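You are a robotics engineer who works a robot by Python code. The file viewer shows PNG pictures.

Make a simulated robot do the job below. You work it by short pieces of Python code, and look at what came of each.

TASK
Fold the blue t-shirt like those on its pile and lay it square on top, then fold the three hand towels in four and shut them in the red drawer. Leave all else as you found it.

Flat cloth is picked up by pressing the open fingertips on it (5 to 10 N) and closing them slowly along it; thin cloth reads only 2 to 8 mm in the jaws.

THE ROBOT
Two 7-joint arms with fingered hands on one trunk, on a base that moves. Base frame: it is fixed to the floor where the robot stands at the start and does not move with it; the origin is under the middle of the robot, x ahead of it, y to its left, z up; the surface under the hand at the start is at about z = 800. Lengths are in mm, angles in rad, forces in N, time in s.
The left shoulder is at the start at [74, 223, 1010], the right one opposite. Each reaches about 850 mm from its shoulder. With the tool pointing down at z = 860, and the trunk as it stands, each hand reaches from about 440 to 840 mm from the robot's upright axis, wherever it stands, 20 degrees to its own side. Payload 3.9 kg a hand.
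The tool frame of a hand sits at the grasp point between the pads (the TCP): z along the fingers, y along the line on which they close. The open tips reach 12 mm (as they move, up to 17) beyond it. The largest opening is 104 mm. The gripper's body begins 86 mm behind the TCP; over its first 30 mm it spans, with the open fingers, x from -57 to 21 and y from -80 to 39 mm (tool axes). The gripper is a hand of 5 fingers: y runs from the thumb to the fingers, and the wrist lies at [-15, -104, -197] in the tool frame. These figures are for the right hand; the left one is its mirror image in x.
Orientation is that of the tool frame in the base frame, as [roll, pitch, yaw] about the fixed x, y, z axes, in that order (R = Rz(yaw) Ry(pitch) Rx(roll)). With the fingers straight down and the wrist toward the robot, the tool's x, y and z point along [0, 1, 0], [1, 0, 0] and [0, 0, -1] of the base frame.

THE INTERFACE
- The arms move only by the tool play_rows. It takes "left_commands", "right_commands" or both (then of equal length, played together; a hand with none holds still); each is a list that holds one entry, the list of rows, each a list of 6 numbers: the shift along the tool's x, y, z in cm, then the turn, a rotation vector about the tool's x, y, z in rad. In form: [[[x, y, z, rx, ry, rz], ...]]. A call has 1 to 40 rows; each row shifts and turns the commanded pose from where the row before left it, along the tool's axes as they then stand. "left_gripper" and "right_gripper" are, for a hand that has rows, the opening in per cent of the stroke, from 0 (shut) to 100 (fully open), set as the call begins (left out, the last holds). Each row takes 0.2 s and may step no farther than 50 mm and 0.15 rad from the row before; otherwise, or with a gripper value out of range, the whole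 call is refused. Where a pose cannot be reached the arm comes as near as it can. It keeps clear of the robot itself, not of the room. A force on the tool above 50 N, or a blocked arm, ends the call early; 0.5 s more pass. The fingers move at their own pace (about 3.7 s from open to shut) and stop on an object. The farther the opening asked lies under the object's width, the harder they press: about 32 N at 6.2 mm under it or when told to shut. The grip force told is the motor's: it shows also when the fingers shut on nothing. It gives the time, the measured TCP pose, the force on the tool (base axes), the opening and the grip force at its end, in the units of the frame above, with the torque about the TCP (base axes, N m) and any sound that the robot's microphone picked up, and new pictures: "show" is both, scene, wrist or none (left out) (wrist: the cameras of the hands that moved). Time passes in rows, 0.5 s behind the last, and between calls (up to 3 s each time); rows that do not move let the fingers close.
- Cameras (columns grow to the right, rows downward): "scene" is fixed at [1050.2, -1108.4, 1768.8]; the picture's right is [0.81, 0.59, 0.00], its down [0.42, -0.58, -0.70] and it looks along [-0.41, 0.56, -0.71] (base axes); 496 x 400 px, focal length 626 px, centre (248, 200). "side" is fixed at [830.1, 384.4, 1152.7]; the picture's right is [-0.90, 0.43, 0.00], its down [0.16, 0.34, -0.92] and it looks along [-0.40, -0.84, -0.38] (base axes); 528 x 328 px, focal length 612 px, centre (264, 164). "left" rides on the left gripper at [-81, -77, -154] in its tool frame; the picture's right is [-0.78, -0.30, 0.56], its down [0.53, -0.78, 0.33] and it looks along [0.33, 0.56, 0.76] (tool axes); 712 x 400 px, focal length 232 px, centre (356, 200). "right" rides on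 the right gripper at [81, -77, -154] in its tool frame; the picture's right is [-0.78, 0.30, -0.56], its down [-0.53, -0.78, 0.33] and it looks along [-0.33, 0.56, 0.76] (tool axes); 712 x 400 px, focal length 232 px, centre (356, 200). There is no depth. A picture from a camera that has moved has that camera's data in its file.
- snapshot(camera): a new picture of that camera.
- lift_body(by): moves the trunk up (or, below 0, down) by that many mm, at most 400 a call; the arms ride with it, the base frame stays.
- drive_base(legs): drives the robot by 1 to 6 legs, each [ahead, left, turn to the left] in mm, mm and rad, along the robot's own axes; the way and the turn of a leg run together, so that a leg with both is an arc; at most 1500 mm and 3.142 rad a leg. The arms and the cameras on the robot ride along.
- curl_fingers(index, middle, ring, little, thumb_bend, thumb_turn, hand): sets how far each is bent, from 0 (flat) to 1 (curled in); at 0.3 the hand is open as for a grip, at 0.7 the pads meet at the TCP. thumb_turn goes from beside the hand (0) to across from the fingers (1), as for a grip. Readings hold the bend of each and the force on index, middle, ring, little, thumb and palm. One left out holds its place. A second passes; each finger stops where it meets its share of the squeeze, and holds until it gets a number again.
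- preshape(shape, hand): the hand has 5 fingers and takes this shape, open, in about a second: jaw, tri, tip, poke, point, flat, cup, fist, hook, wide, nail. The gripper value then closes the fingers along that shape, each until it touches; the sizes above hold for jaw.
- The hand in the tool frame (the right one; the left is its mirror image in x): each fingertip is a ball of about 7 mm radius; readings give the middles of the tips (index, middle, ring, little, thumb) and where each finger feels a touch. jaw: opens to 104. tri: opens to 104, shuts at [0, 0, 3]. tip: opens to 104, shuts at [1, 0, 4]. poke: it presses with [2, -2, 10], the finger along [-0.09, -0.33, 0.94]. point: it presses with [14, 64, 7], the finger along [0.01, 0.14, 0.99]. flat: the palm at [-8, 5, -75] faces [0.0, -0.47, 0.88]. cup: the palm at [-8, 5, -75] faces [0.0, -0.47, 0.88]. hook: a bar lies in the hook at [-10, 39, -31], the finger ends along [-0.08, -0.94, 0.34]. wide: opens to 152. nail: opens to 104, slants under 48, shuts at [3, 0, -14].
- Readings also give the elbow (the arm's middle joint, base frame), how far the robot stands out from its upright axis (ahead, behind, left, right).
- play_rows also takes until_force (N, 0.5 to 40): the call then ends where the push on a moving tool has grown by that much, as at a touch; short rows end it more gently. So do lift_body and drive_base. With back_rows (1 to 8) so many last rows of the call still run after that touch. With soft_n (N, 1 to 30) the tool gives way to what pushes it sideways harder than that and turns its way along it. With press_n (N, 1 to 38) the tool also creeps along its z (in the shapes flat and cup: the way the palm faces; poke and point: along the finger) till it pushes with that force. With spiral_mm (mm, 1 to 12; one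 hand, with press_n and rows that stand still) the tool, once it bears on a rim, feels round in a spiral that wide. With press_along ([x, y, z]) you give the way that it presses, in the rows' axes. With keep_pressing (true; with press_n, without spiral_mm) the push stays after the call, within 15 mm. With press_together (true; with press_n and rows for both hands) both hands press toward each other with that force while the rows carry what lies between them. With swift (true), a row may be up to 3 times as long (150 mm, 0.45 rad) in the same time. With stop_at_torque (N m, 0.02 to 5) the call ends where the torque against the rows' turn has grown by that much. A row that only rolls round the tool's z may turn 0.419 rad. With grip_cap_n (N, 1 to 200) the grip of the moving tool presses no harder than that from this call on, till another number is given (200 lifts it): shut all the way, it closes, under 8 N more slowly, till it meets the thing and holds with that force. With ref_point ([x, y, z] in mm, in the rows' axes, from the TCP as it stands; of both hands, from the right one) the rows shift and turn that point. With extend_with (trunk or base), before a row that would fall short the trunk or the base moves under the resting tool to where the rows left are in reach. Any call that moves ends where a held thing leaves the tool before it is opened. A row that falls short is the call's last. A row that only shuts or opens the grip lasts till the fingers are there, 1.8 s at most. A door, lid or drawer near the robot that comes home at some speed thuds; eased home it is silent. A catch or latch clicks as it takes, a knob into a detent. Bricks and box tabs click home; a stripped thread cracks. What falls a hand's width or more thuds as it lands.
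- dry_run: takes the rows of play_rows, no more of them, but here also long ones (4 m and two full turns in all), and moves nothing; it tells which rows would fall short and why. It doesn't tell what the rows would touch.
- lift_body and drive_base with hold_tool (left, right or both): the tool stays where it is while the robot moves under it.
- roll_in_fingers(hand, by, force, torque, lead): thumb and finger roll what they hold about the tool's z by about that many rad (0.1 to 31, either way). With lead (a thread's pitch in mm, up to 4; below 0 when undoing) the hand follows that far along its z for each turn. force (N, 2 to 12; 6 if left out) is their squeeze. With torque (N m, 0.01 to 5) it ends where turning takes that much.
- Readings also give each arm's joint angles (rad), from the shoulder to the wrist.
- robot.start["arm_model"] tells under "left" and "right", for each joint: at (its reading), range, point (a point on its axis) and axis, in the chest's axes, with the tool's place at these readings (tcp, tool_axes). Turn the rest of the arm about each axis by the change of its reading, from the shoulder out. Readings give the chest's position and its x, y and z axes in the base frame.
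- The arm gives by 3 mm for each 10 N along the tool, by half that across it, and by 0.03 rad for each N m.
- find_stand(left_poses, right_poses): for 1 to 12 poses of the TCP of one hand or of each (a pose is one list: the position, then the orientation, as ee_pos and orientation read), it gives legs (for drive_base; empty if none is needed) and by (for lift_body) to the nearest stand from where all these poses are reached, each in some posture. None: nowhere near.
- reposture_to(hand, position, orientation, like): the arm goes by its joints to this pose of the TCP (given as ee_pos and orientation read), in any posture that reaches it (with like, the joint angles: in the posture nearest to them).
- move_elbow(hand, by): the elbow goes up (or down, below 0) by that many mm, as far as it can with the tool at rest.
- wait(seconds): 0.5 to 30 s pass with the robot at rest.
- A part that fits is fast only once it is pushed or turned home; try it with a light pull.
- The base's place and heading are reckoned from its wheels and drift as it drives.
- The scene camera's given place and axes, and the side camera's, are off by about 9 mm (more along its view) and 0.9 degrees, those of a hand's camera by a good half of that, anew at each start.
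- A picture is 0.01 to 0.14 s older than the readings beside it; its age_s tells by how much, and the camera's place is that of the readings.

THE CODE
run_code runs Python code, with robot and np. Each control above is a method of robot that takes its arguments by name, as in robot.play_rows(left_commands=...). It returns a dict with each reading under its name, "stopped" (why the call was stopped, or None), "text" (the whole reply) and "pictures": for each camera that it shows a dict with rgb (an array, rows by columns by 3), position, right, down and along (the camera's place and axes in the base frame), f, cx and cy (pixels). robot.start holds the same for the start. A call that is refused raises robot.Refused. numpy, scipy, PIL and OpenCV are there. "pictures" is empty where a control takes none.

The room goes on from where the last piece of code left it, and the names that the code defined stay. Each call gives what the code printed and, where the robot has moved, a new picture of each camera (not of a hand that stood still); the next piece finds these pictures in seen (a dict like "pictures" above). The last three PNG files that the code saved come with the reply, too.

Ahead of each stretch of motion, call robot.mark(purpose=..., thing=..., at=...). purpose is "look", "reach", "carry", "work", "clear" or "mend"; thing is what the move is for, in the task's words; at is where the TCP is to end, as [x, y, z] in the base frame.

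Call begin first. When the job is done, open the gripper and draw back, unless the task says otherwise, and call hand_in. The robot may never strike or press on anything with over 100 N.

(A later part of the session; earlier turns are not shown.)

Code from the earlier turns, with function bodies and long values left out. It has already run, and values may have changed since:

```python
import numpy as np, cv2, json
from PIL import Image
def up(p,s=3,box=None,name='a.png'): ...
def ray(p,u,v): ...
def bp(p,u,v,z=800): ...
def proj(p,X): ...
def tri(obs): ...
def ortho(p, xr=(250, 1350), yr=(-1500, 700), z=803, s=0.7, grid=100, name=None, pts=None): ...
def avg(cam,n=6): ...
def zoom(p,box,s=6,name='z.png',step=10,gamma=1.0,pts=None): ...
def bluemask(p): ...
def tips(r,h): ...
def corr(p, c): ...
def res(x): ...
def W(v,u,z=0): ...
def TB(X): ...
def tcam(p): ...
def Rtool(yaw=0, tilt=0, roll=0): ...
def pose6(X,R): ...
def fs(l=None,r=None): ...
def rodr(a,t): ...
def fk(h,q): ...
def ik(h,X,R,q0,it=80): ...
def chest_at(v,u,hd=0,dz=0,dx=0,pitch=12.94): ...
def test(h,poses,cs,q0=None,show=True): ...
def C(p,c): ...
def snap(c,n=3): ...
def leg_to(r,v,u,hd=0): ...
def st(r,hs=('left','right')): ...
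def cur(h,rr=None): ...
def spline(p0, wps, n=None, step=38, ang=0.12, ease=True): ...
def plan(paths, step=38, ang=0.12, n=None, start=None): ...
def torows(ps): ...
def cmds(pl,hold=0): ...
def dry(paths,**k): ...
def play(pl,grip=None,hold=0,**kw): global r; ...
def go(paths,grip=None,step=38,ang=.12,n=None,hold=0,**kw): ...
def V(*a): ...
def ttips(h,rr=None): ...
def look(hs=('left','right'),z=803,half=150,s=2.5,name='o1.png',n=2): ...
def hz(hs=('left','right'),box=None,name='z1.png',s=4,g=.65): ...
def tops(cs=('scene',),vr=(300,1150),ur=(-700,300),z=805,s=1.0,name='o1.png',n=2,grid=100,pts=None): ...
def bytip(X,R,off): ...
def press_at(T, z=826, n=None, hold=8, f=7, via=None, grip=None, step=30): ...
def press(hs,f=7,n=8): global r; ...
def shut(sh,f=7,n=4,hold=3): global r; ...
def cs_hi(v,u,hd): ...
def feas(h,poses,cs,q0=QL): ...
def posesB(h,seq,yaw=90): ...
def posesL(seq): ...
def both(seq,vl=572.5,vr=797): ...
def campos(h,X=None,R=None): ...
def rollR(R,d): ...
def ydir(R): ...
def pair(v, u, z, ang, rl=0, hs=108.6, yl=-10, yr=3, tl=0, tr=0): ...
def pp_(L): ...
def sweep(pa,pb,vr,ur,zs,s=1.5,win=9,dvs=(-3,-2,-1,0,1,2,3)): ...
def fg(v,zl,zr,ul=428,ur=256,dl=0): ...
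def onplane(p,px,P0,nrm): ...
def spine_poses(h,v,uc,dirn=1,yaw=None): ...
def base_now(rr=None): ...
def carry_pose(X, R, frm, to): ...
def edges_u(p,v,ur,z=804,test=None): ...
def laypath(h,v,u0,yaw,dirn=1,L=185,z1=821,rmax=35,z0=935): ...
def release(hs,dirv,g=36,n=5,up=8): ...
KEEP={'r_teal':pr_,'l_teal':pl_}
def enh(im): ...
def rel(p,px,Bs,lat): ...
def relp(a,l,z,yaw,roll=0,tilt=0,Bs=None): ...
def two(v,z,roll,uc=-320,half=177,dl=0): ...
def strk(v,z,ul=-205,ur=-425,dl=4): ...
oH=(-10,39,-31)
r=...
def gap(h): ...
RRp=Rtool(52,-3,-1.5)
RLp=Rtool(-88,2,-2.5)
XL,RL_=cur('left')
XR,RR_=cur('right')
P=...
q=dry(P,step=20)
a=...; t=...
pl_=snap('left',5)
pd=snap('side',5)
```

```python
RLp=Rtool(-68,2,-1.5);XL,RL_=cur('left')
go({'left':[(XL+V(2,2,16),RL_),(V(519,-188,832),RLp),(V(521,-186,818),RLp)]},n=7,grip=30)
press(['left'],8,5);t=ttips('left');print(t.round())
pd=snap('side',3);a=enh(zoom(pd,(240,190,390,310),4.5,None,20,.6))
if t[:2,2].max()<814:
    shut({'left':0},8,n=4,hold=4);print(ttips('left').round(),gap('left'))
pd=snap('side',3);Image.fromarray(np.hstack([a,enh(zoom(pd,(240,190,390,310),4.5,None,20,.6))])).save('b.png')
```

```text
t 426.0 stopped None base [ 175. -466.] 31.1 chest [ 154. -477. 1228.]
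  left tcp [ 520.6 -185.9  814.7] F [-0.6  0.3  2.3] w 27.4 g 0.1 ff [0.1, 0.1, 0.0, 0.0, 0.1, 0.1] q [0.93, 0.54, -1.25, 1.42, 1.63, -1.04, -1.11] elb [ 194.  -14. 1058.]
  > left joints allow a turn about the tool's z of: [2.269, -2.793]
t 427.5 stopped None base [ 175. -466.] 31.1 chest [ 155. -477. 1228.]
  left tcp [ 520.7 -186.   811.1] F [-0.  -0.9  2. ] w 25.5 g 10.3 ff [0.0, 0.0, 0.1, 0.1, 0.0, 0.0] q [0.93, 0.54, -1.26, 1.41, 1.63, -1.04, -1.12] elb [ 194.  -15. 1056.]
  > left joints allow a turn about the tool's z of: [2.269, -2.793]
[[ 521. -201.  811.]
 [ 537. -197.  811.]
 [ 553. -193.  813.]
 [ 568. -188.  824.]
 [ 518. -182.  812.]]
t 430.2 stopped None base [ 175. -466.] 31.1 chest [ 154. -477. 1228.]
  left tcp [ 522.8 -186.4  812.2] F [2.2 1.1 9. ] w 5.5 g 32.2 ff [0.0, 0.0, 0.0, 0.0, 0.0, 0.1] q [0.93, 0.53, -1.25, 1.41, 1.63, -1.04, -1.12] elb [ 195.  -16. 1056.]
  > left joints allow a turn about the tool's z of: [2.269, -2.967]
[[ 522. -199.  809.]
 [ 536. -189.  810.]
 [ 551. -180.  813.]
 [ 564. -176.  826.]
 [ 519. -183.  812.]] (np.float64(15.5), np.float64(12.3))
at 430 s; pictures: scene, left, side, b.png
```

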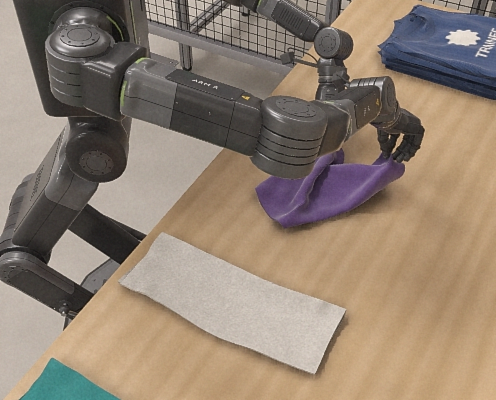

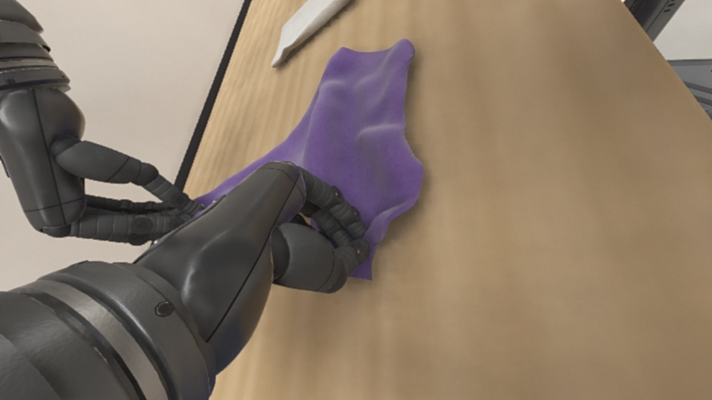

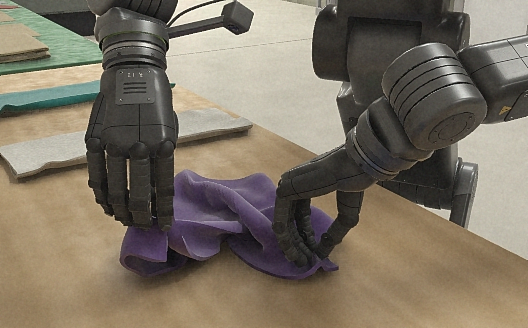

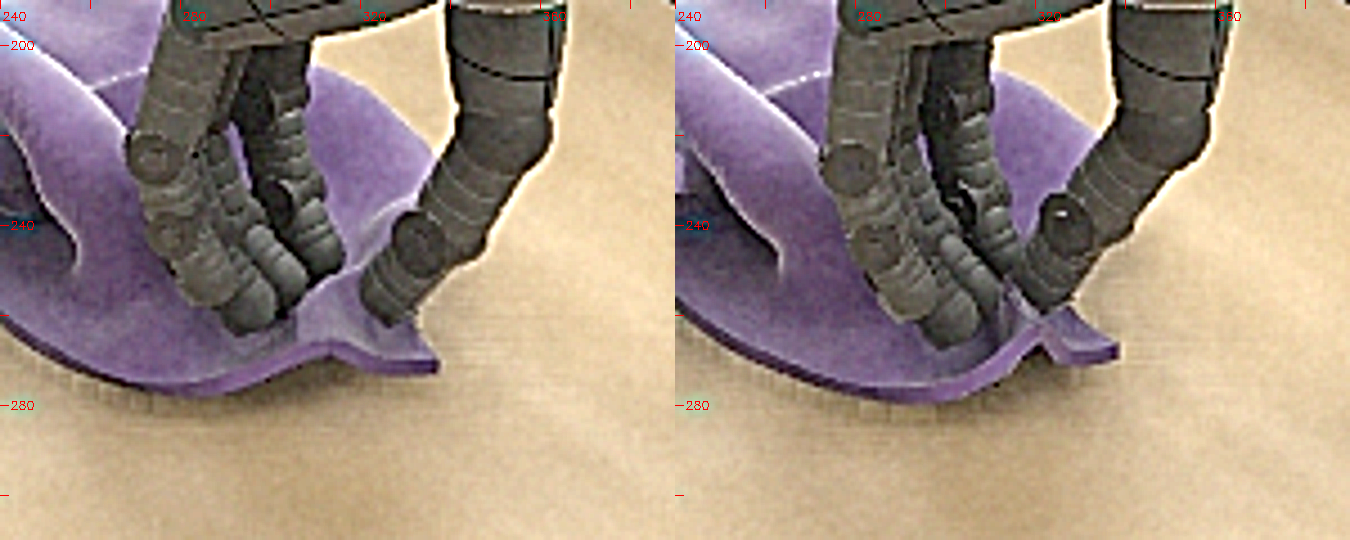

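```python
XL,RL_=cur('left');XR,RR_=cur('right')
P={'left':[(XL+V(-5,0,50),RL_),(V(450,-215,960),Rtool(-60)),(V(415,-240,1115),Rtool(-52,0,-8))],'right':[(XR+V(5,-3,15),RR_),(V(710,-232,985),Rtool(45)),(V(720,-240,1115),Rtool(25,0,-5))]}
q=dry(P,step=26)
if 'every row' in q['text']:
    robot.mark(purpose='work',thing='purple hand towel',at=W(720,-240,1115).round().tolist())
    go(P,step=26);print(gap('left'),gap('right'))
    pl_=snap('left',3);pr_=snap('right',3);pd=snap('side',3);ps=snap('scene',3)
```

```text
15 rows: every row is in reach
left fingertips at the last pose, as now bent (base frame): [[444.0, -198.0, 1109.0], [455.0, -184.0, 1109.0], [464.0, -169.0, 1110.0], [475.0, -159.0, 1123.0], [436.0, -186.0, 1110.0]]
right fingertips at the last pose, as now bent (base frame): [[745.0, -141.0, 1111.0], [754.0, -158.0, 1112.0], [760.0, -173.0, 1114.0], [768.0, -184.0, 1127.0], [739.0, -153.0, 1112.0]]
t 433.7 stopped None base [ 175. -466.] 31.1 chest [ 154. -477. 1227.]
  left tcp [ 414.9 -239.7 1111.2] F [ 4.4 -0.6 -0.2] w 0.5 g 31.5 ff [0.1, 0.1, 0.0, 0.0, 0.1, 0.1] q [1.31, 0.87, -1.0, 2.23, 1.75, -1.19, -0.13] elb [ 134.   52. 1177.]
  right tcp [ 718.3 -240.2 1115.5] F [-4.7  0.4 -0.3] w 0.0 g 32.1 ff [0.0, 0.0, 0.0, 0.1, 0.0, 0.0] q [1.85, 0.48, -1.7, 1.6, 1.1, -1.32, 1.31] elb [ 619. -610. 1303.]
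  > left joints allow a turn about the tool's z of: [3.142, -3.665]
  > right joints allow a turn about the tool's z of: [1.745, -2.269]
(np.float64(13.3), np.float64(8.4)) (np.float64(12.2), np.float64(9.1))
at 438 s; pictures: scene, right, left, side
```

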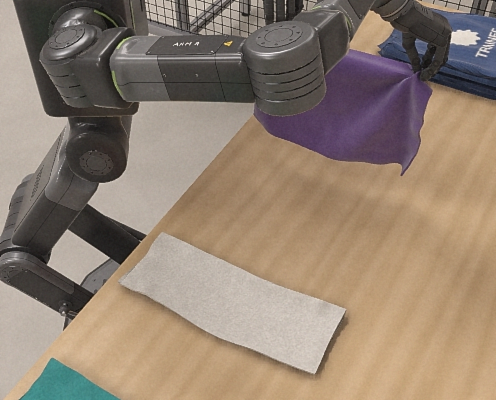

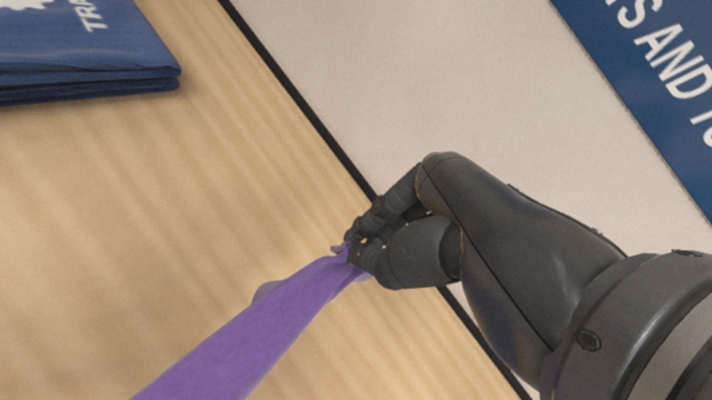

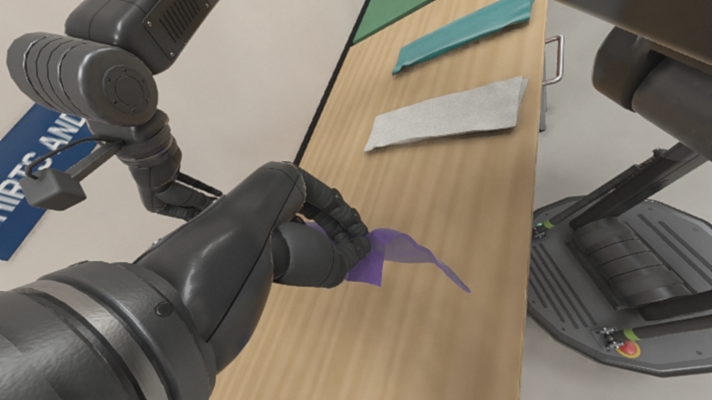

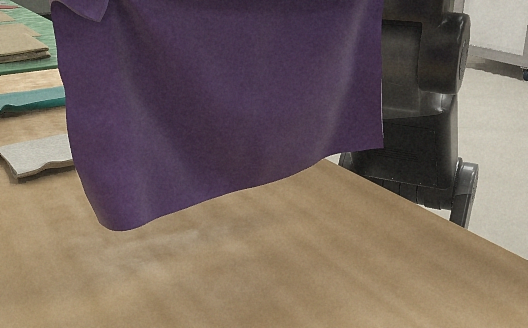

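```python
def twv(u,z,dl=0,yl=-52,yr=25,vn=418,vf=717,tl=0,tr=0): return {'left':(V(vn,u+dl,z),Rtool(yl,tl,-4)),'right':(V(vf,u-dl,z),Rtool(yr,tr,-3))}
L=[twv(-205,1098),twv(-200,1075),twv(-235,1045),twv(-325,972),twv(-430,905)]
q=dry(pp_(L),step=26)
if 'every row' in q['text']:
    robot.mark(purpose='work',thing='purple hand towel',at=W(717,-430,905).round().tolist())
    go(pp_(L),step=26)
    out=tops(('scene','left','right'),(320,820),(-520,-120),804,1.2,'a.png',3,50)
```

```text
16 rows: every row is in reach
left fingertips at the last pose, as now bent (base frame): [[472.0, -387.0, 902.0], [480.0, -373.0, 901.0], [489.0, -356.0, 904.0], [500.0, -346.0, 917.0], [464.0, -377.0, 904.0]]
right fingertips at the last pose, as now bent (base frame): [[768.0, -330.0, 900.0], [776.0, -347.0, 901.0], [783.0, -362.0, 904.0], [791.0, -373.0, 917.0], [761.0, -342.0, 901.0]]
t 442.0 stopped None base [ 175. -466.] 31.1 chest [ 154. -479. 1227.]
  left tcp [ 419.4 -431.3  906. ] F [ 2.6 -0.3  0.4] w 0.5 g 32.6 ff [0.0, 0.0, 0.0, 0.1, 0.0, 0.1] q [0.9, 0.35, -1.45, 2.21, 0.76, -1.13, 0.3] elb [ 232.  -60. 1030.]
  right tcp [ 719.2 -432.4  903.6] F [-3.3  0.7 -0.3] w 0.0 g 31.5 ff [0.0, 0.0, 0.0, 0.0, 0.1, 0.1] q [1.53, 0.99, -1.96, 1.99, 0.6, -1.02, 1.5] elb [ 606. -773. 1211.]
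  > left joints allow a turn about the tool's z of: [3.665, -1.222]
  > right joints allow a turn about the tool's z of: [2.094, -0.698]
at 442 s; pictures: scene, right, left, side, a.png
```

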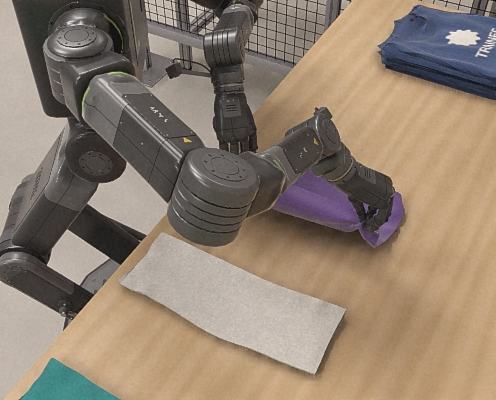

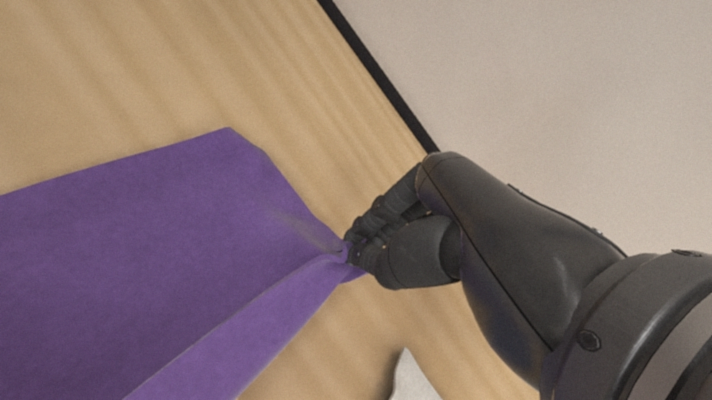

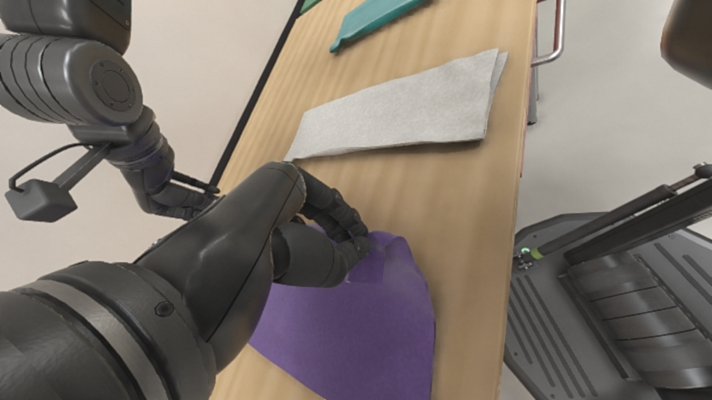

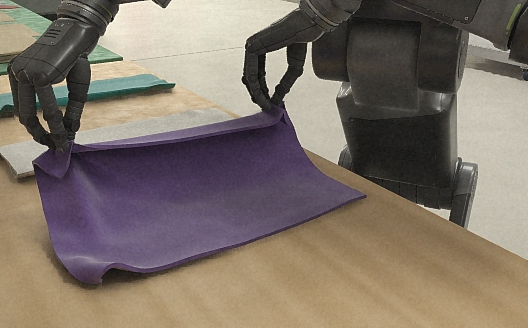

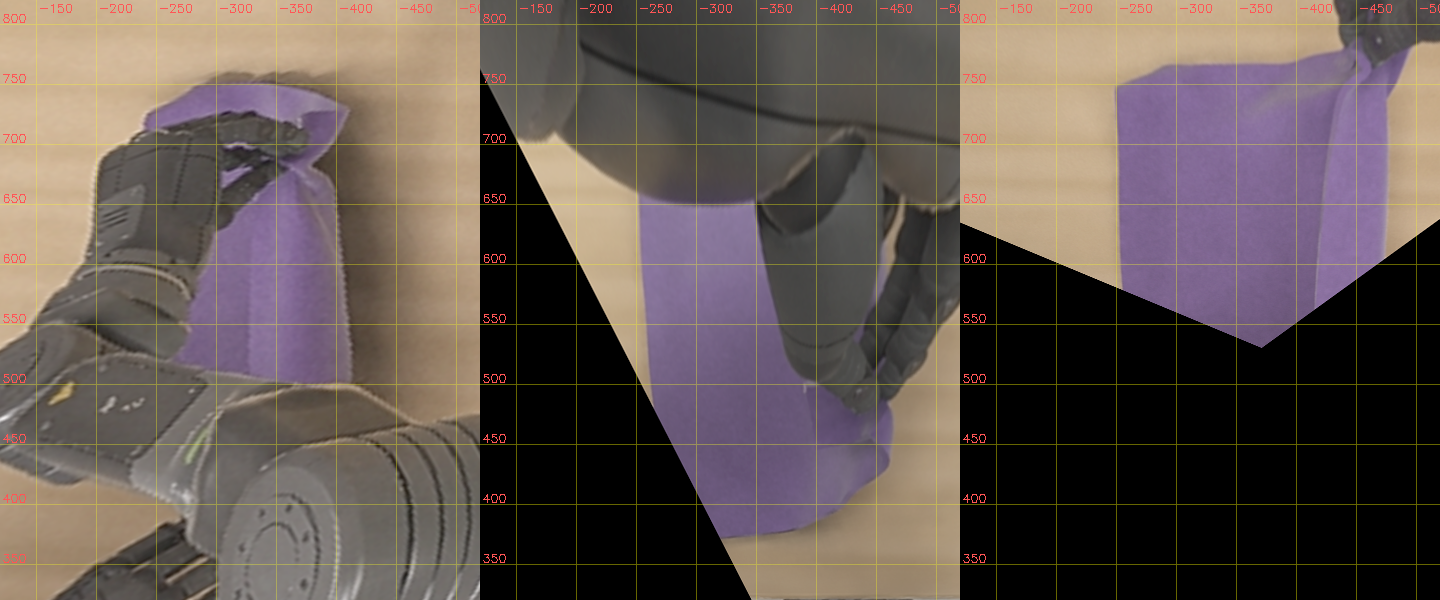

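```python
L=[twv(-385,915,-4,vn=419,vf=716),twv(-335,895,-8,vn=419,vf=716),twv(-305,858,-10,vn=419,vf=716)]
robot.mark(purpose='work',thing='purple hand towel',at=W(716,-272,826).round().tolist())
go(pp_(L),step=22)
out=tops(('scene','left','right'),(320,820),(-470,-170),806,1.6,'a.png',3,50)
pd=snap('side',4);zoom(pd,(20,110,420,320),3,'b.png',20,.6)
```

```text
t 444.4 stopped None base [ 175. -466.] 31.1 chest [ 154. -477. 1228.]
  left tcp [ 417.8 -314.   857.2] F [ 1.6  0.1 -0.3] w 0.5 g 32.0 ff [0.0, 0.0, 0.0, 0.0, 0.1, 0.0] q [0.88, 0.7, -1.44, 2.13, 1.0, -0.85, -0.08] elb [ 145.    5. 1059.]
  right tcp [ 715.8 -293.3  858.8] F [-2.5  0.4  0.2] w 0.0 g 32.0 ff [0.1, 0.0, 0.0, 0.0, 0.1, 0.1] q [1.42, 0.55, -1.91, 1.62, 0.62, -1.05, 1.6] elb [ 626. -632. 1175.]
  > left joints allow a turn about the tool's z of: [3.491, -1.92]
  > right joints allow a turn about the tool's z of: [2.094, -0.698]
at 445 s; pictures: scene, right, left, side, a.png, b.png
```

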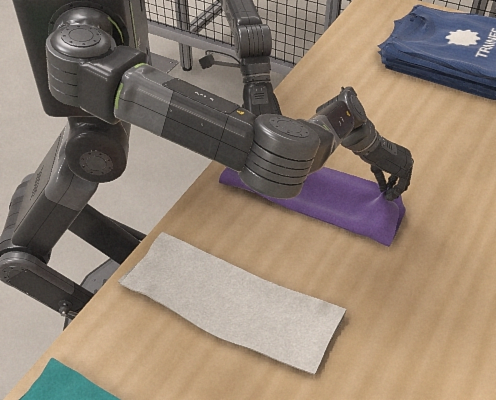

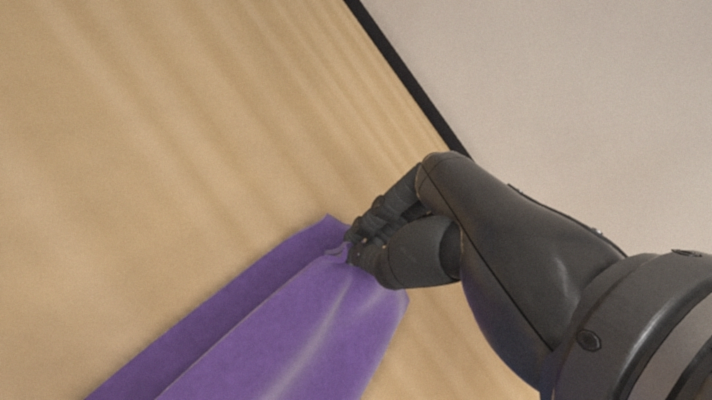

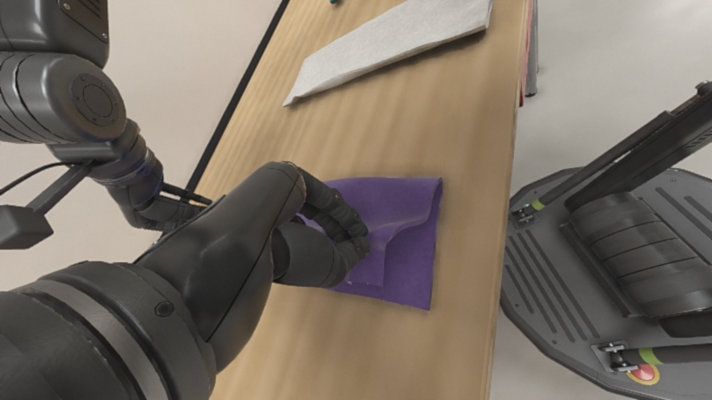

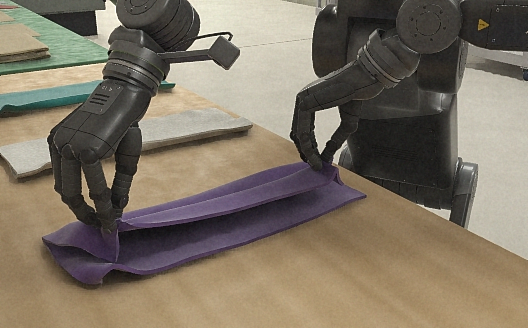

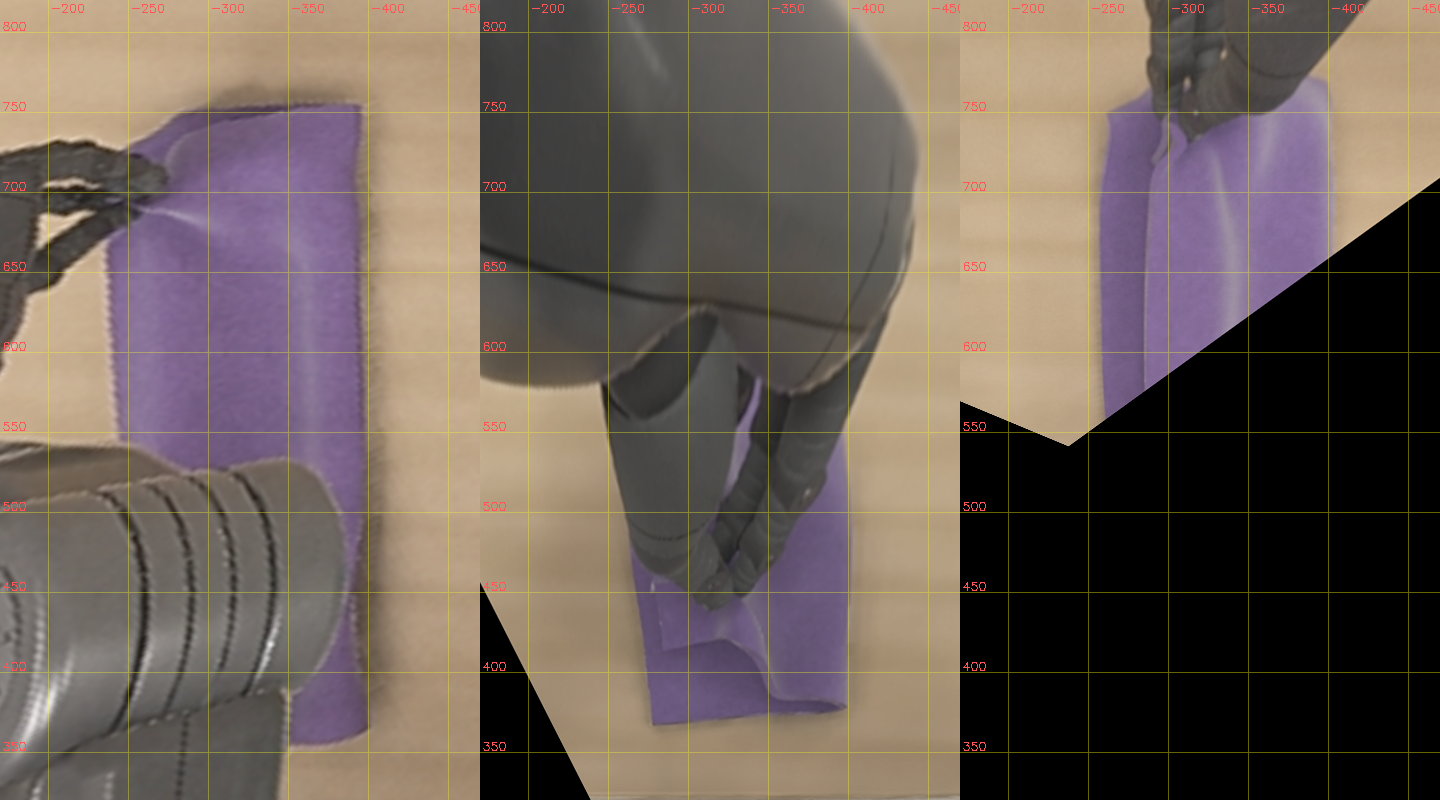

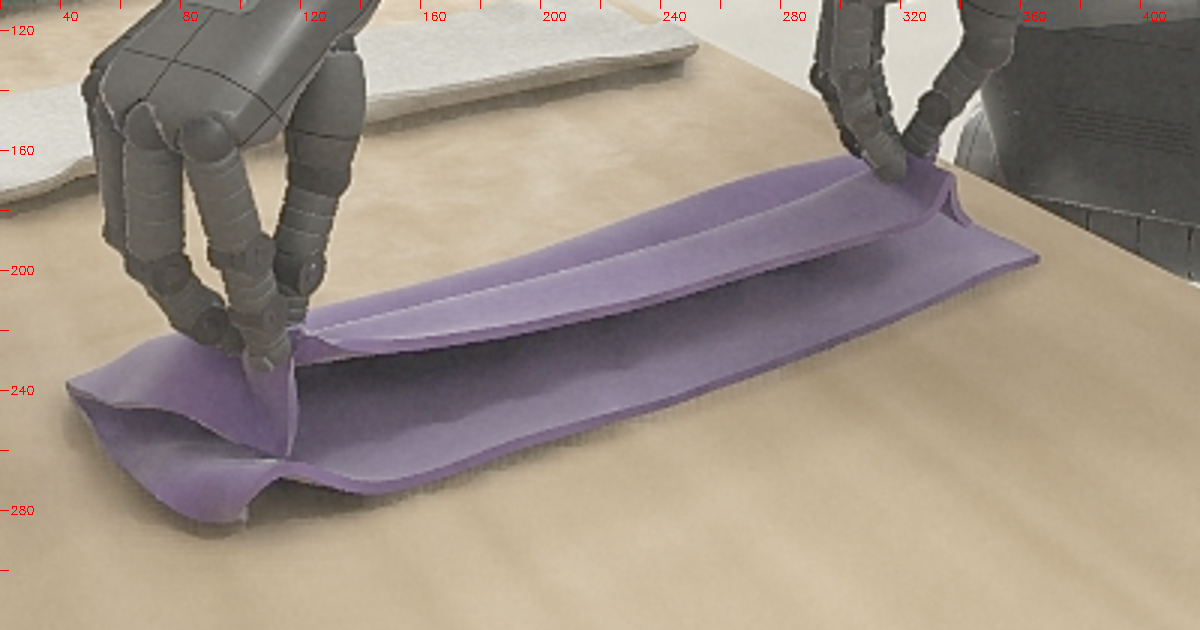

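```python
go({'left':[(V(417,-310,850),Rtool(-52,0,-4)),(V(415,-308,826),Rtool(-52,0,-2))],'right':[(V(717,-284,856),Rtool(20,0,-22)),(V(712,-277,830),Rtool(18,0,-24))]},n=7)
robot.mark(purpose='clear',thing='purple hand towel',at=W(712,-277,890).round().tolist())
go({h:[(cur(h)[0]+V(0,0,7),cur(h)[1])] for h in ('left','right')},grip=40,n=6)
go({h:[(cur(h)[0]+V(0,0,60),cur(h)[1])] for h in ('left','right')},n=5)
out=tops(('scene','left','right'),(320,820),(-470,-170),806,1.6,'a.png',3,50)
pd=snap('side',4);zoom(pd,(20,110,420,320),3,'b.png',20,.6)
```

```text
t 446.5 stopped None base [ 175. -466.] 31.1 chest [ 154. -477. 1228.]
  left tcp [ 415.6 -307.7  827. ] F [2.7 0.6 0.7] w 0.5 g 32.4 ff [0.0, 0.0, 0.0, 0.0, 0.0, 0.0] q [0.85, 0.68, -1.47, 2.07, 0.95, -0.84, -0.09] elb [ 144.   -0. 1050.]
  right tcp [ 710.6 -276.6  830.4] F [-4.1  0.2  0.6] w 0.0 g 32.1 ff [0.0, 0.0, 0.0, 0.0, 0.0, 0.1] q [1.24, 0.43, -1.96, 1.61, 0.08, -1.33, 2.02] elb [ 609. -603. 1120.]
  > left joints allow a turn about the tool's z of: [1.92, -2.094]
  > right joints allow a turn about the tool's z of: [2.443, -6.283]
t 449.0 stopped None base [ 175. -466.] 31.1 chest [ 154. -477. 1228.]
  left tcp [ 414.  -307.8  832.7] F [-0.2 -0.2 -0.5] w 42.3 g 0.1 ff [0.0, 0.0, 0.0, 0.0, 0.1, 0.1] q [0.86, 0.68, -1.46, 2.09, 0.96, -0.86, -0.08] elb [1.430e+02 1.000e+00 1.052e+03]
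  right tcp [ 712.  -276.9  837.7] F [-1.   0.2  0. ] w 39.1 g 0.1 ff [0.0, 0.0, 0.0, 0.1, 0.0, 0.1] q [1.25, 0.44, -1.96, 1.62, 0.09, -1.33, 2.0] elb [ 611. -604. 1123.]
  > left joints allow a turn about the tool's z of: [1.92, -2.094]
  > right joints allow a turn about the tool's z of: [2.443, -6.283]
t 450.5 stopped None base [ 175. -466.] 31.1 chest [ 154. -477. 1228.]
  left tcp [ 414.1 -307.7  893.3] F [-0.2 -0.5  0.1] w 42.3 g 0.1 ff [0.0, 0.1, 0.1, 0.0, 0.1, 0.0] q [0.95, 0.7, -1.4, 2.2, 1.05, -0.97, -0.01] elb [ 154.   12. 1075.]
  right tcp [ 711.7 -276.8  897.1] F [-1.1  0.4 -0.1] w 39.1 g 0.1 ff [0.0, 0.0, 0.1, 0.0, 0.0, 0.1] q [1.36, 0.49, -1.91, 1.76, 0.18, -1.4, 1.93] elb [ 621. -616. 1155.]
  > left joints allow a turn about the tool's z of: [1.92, -1.396]
  > right joints allow a turn about the tool's z of: [1.745, -6.283]
at 450 s; pictures: scene, right, left, side, a.png, b.png
```

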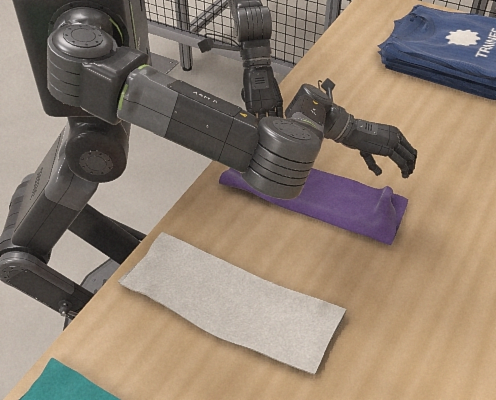

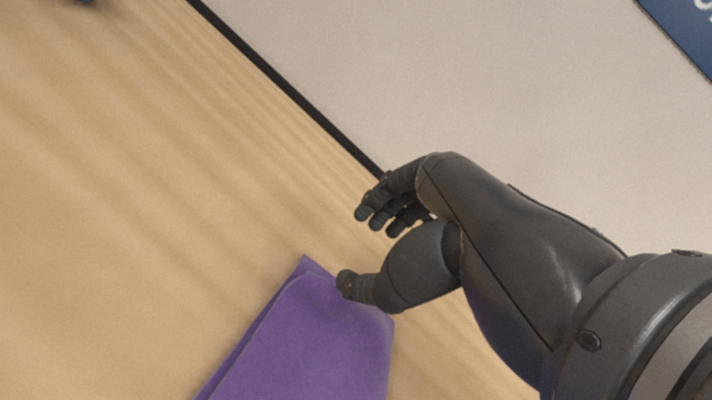

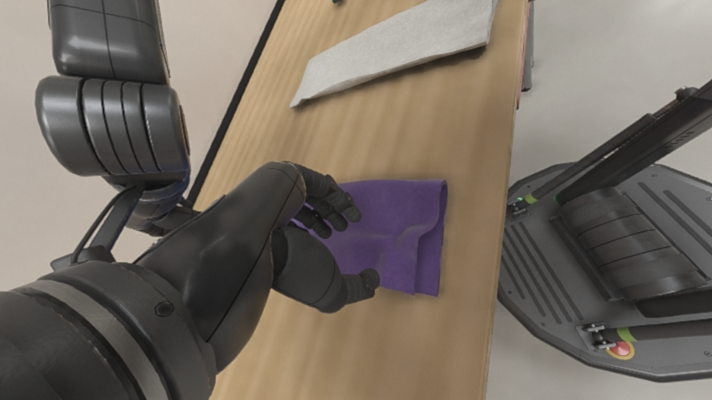

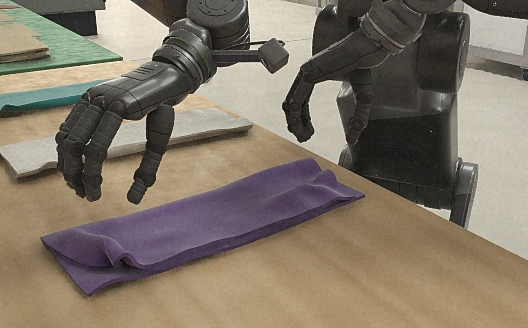

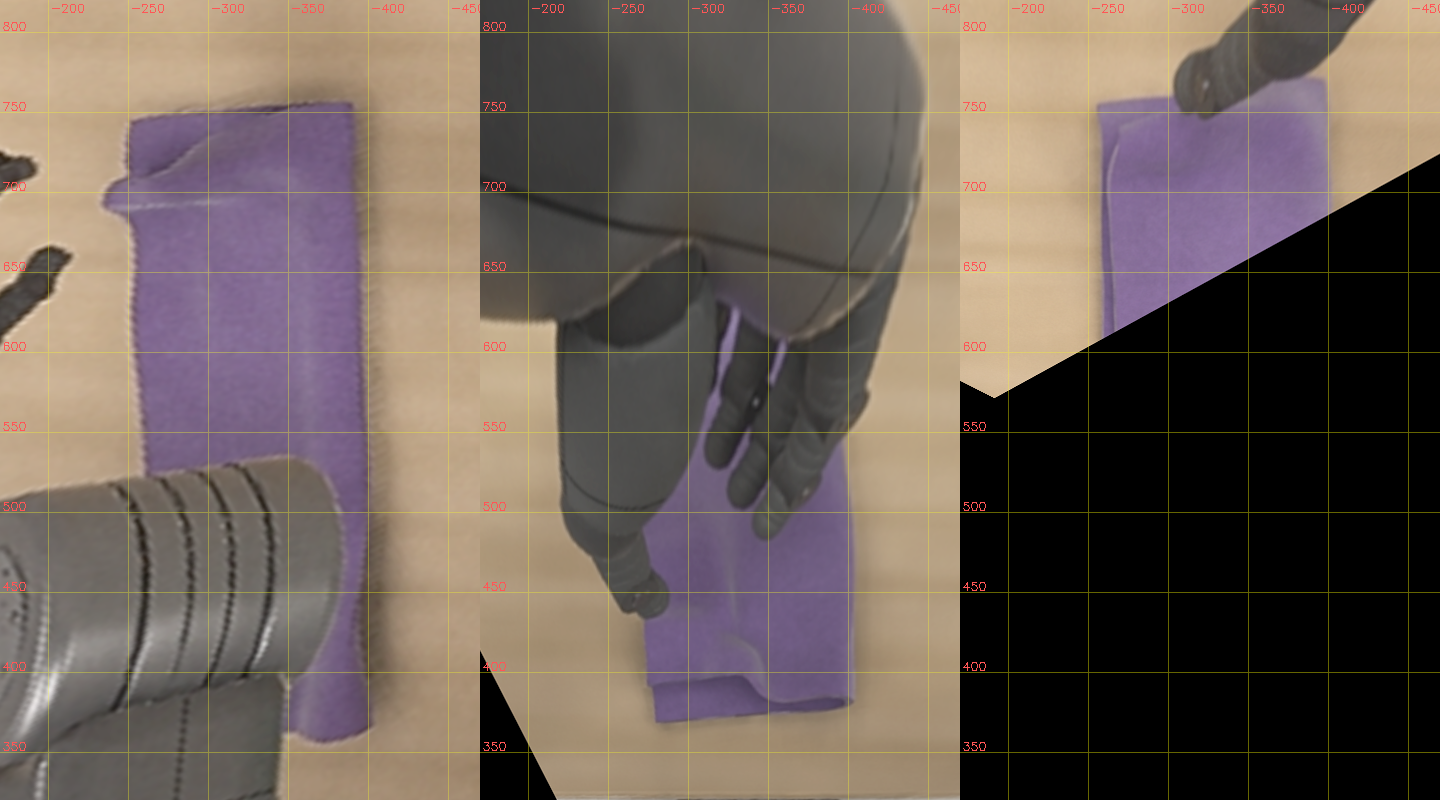

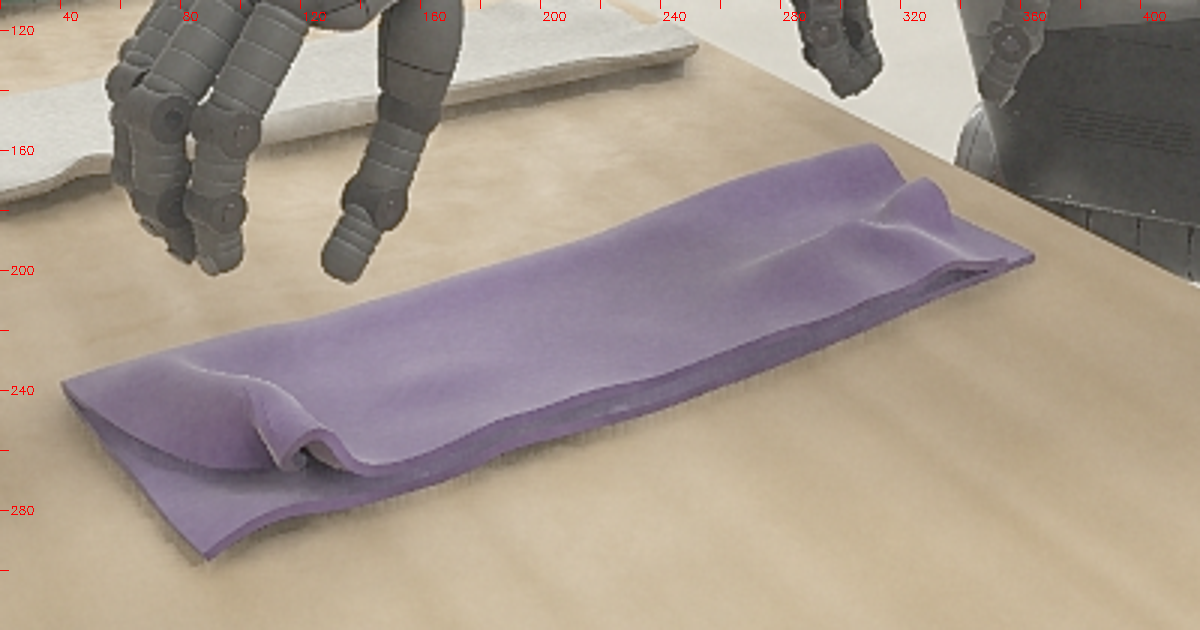

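```python
P={'left':[relp(450,130,960,0,0)],'right':[relp(385,-150,925,0,-22)]}
q=dry(P,step=36)
if 'every row' in q['text']:
    robot.mark(purpose='reach',thing='red drawer',at=W(235,-920,925).round().tolist())
    go(P,step=36)
    r=robot.drive_base(legs=[leg_to(r,-150,-770,0)]);st(r)
    pr_=snap('right',5);pl_=snap('left',5);KEEP['r_d1']=pr_;KEEP['l_d1']=pl_
    Image.fromarray(np.vstack([zoom(pl_,(0,0,712,400),1.6,None,50,.8),zoom(pr_,(0,0,712,400),1.6,None,50,.8)])).save('a.png')
```

```text
14 rows: every row is in reach
left fingertips at the last pose, as now bent (base frame): [[531.0, -48.0, 955.0], [520.0, -34.0, 955.0], [511.0, -21.0, 959.0], [502.0, -8.0, 971.0], [482.0, -78.0, 956.0]]
right fingertips at the last pose, as now bent (base frame): [[646.0, -298.0, 932.0], [656.0, -311.0, 932.0], [665.0, -325.0, 936.0], [673.0, -339.0, 948.0], [609.0, -335.0, 911.0]]
t 453.7 stopped None base [ 175. -466.] 31.1 chest [ 154. -478. 1227.]
  left tcp [ 493.8 -123.3  959.2] F [-0.1 -0.1  0. ] w 42.3 g 0.0 ff [0.0, 0.1, 0.0, 0.1, 0.0, 0.1] q [0.96, 0.68, -1.09, 2.11, 0.58, -1.6, 1.15] elb [ 161.   14. 1082.]
  right tcp [ 582.5 -395.7  925.6] F [-0.8  0.6 -0.1] w 39.1 g 0.0 ff [0.0, 0.1, 0.1, 0.0, 0.0, 0.0] q [1.39, 0.82, -2.09, 2.42, -0.05, -1.56, 1.92] elb [ 617. -723. 1172.]
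  > left joints allow a turn about the tool's z of: [4.014, -1.745]
  > right joints allow a turn about the tool's z of: [0.524, -1.222]
t 456.6 stopped None base [-150. -773.] -0.3 chest [-174. -772. 1227.]
  left tcp [ 300.6 -648.3  958.1] F [-0.3  0.4  0.1] w 42.3 g 0.1 ff [0.0, 0.0, 0.0, 0.0, 0.0, 0.0] q [0.96, 0.68, -1.09, 2.11, 0.58, -1.6, 1.15] elb [  87. -358. 1082.]
  right tcp [ 233.  -926.9  924.8] F [-0.6  0.8 -0.4] w 39.1 g 0.0 ff [0.0, 0.0, 0.0, 0.0, 0.1, 0.0] q [1.39, 0.82, -2.09, 2.42, -0.05, -1.56, 1.92] elb [   89. -1224.  1172.]
at 457 s; pictures: scene, right, left, side, a.png
```

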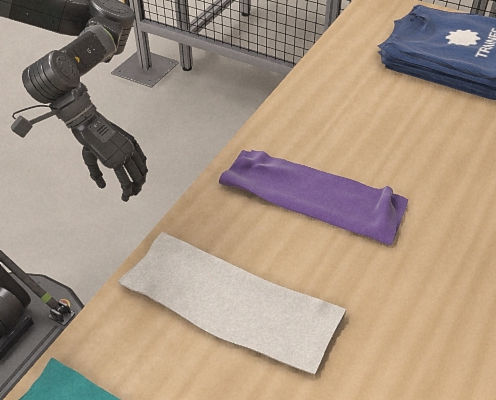

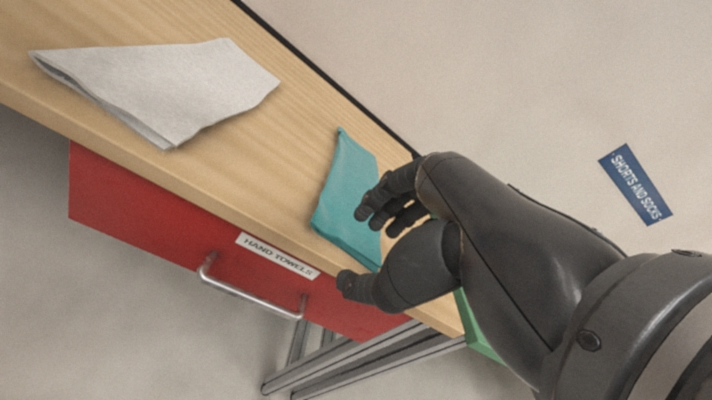

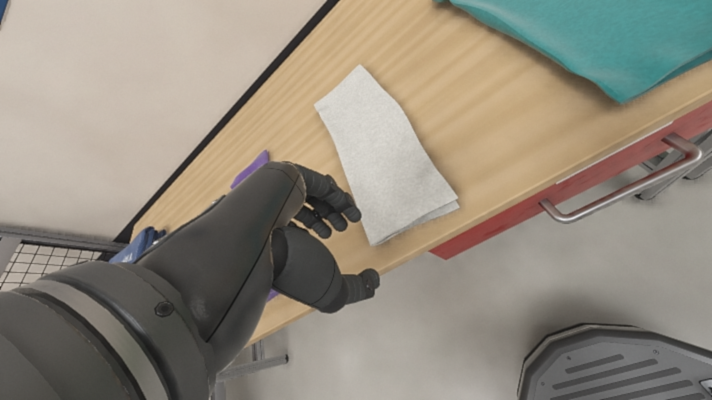

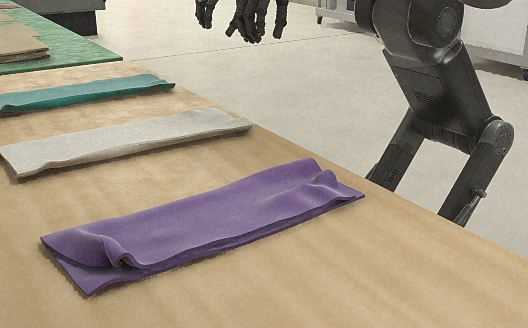

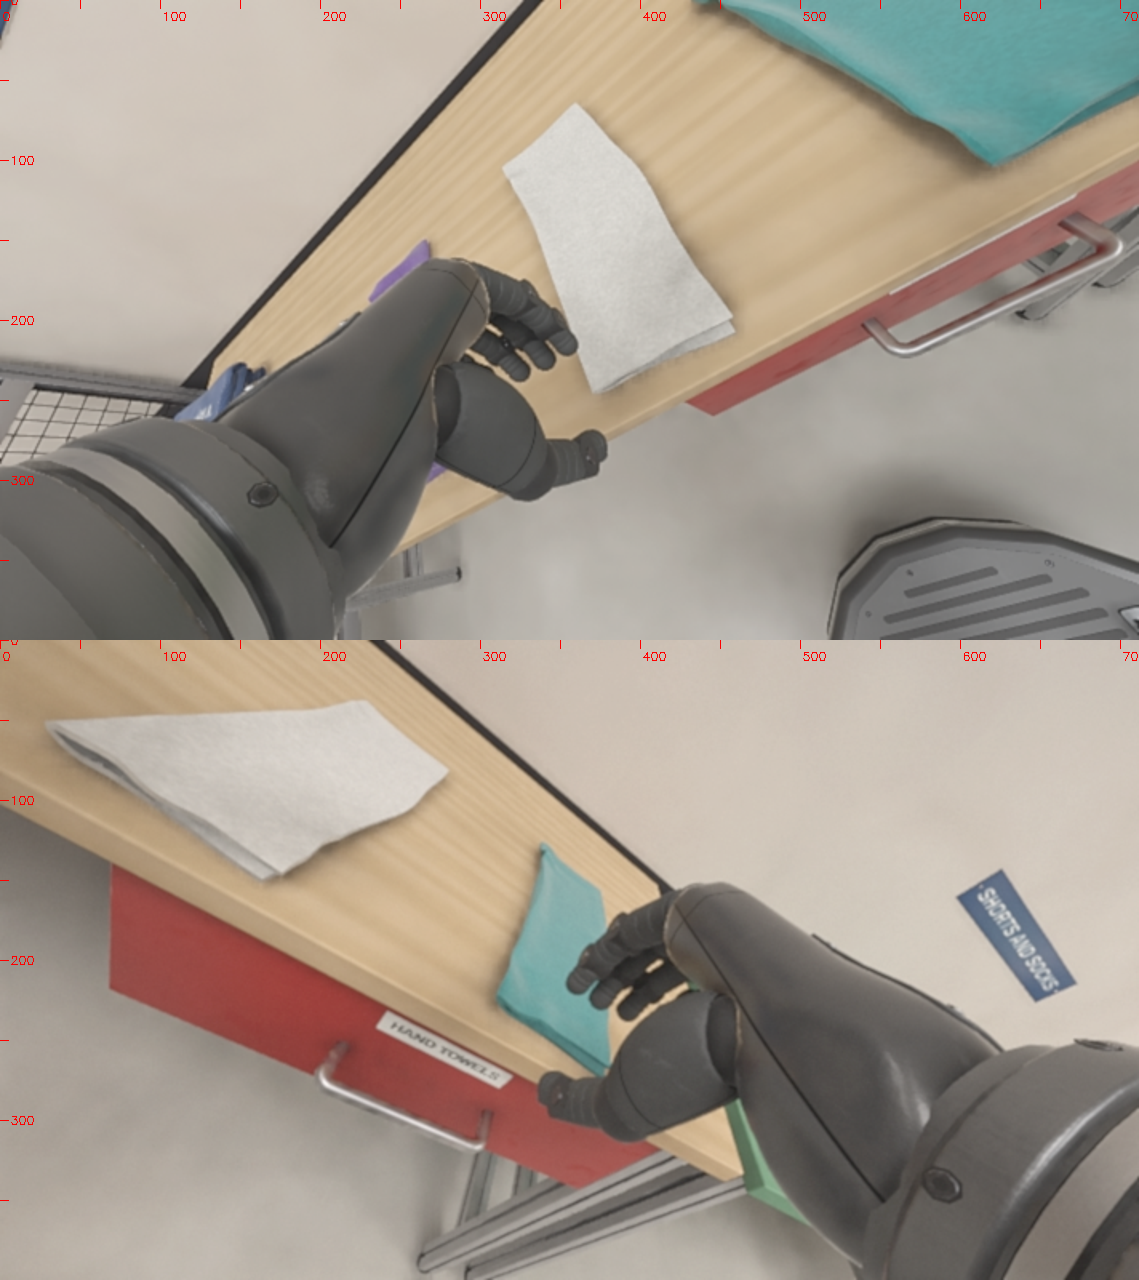

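```python
robot.mark(purpose='reach',thing='red drawer',at=W(225,-917,690).round().tolist())
r=robot.preshape(shape='hook',hand='right')
Rh=Rtool(0,0,-45)
X,R=cur('right');print(((W(*ttips('right')[0])-W(*X))@R).round(),[((W(*t)-W(*X))@R).round().tolist() for t in ttips('right')])
P={'right':[bytip((225,-917,850),Rtool(0,0,-33),oH),bytip((232,-917,745),Rh,oH)]}
q=dry(P,step=34)
if 'every row' in q['text']:
    go(P,step=34);print(ttips('right').round())
    pr_=snap('right',6);pl_=snap('left',6);KEEP['r_d2']=pr_;KEEP['l_d2']=pl_
    Image.fromarray(np.vstack([zoom(pl_,(480,80,712,300),3.5,None,10,.8)[:,:810],zoom(pr_,(150,130,420,350),3,None,10,.8)[:,:810]])).save('a.png')
```

```text
[  8.  36. -15.] [[8.0, 36.0, -15.0], [-9.0, 40.0, -8.0], [-29.0, 32.0, -15.0], [-47.0, 24.0, -29.0], [49.0, 48.0, -42.0]]
8 rows: every row is in reach
right fingertips at the last pose, as now bent (base frame): [[352.0, -862.0, 731.0], [363.0, -879.0, 730.0], [355.0, -898.0, 730.0], [342.0, -919.0, 734.0], [338.0, -822.0, 760.0]]
t 461.0 stopped None base [-150. -773.] -0.3 chest [-177. -772. 1228.]
  right tcp [ 227.4 -907.6  695.7] F [-0.7  0.5  0.1] w 40.0 g 0.1 ff [0.0, 0.0, 0.2, 0.1, 0.0, 0.0] q [0.68, 0.46, -2.13, 1.47, -0.87, -1.59, 2.34] elb [   38. -1128.   985.]
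  > right joints allow a turn about the tool's z of: [2.269, -2.269]
[[ 239. -899.  731.]
 [ 247. -917.  729.]
 [ 238. -935.  729.]
 [ 222. -954.  733.]
 [ 231. -857.  759.]]
at 461 s; pictures: scene, right, side, a.png
```

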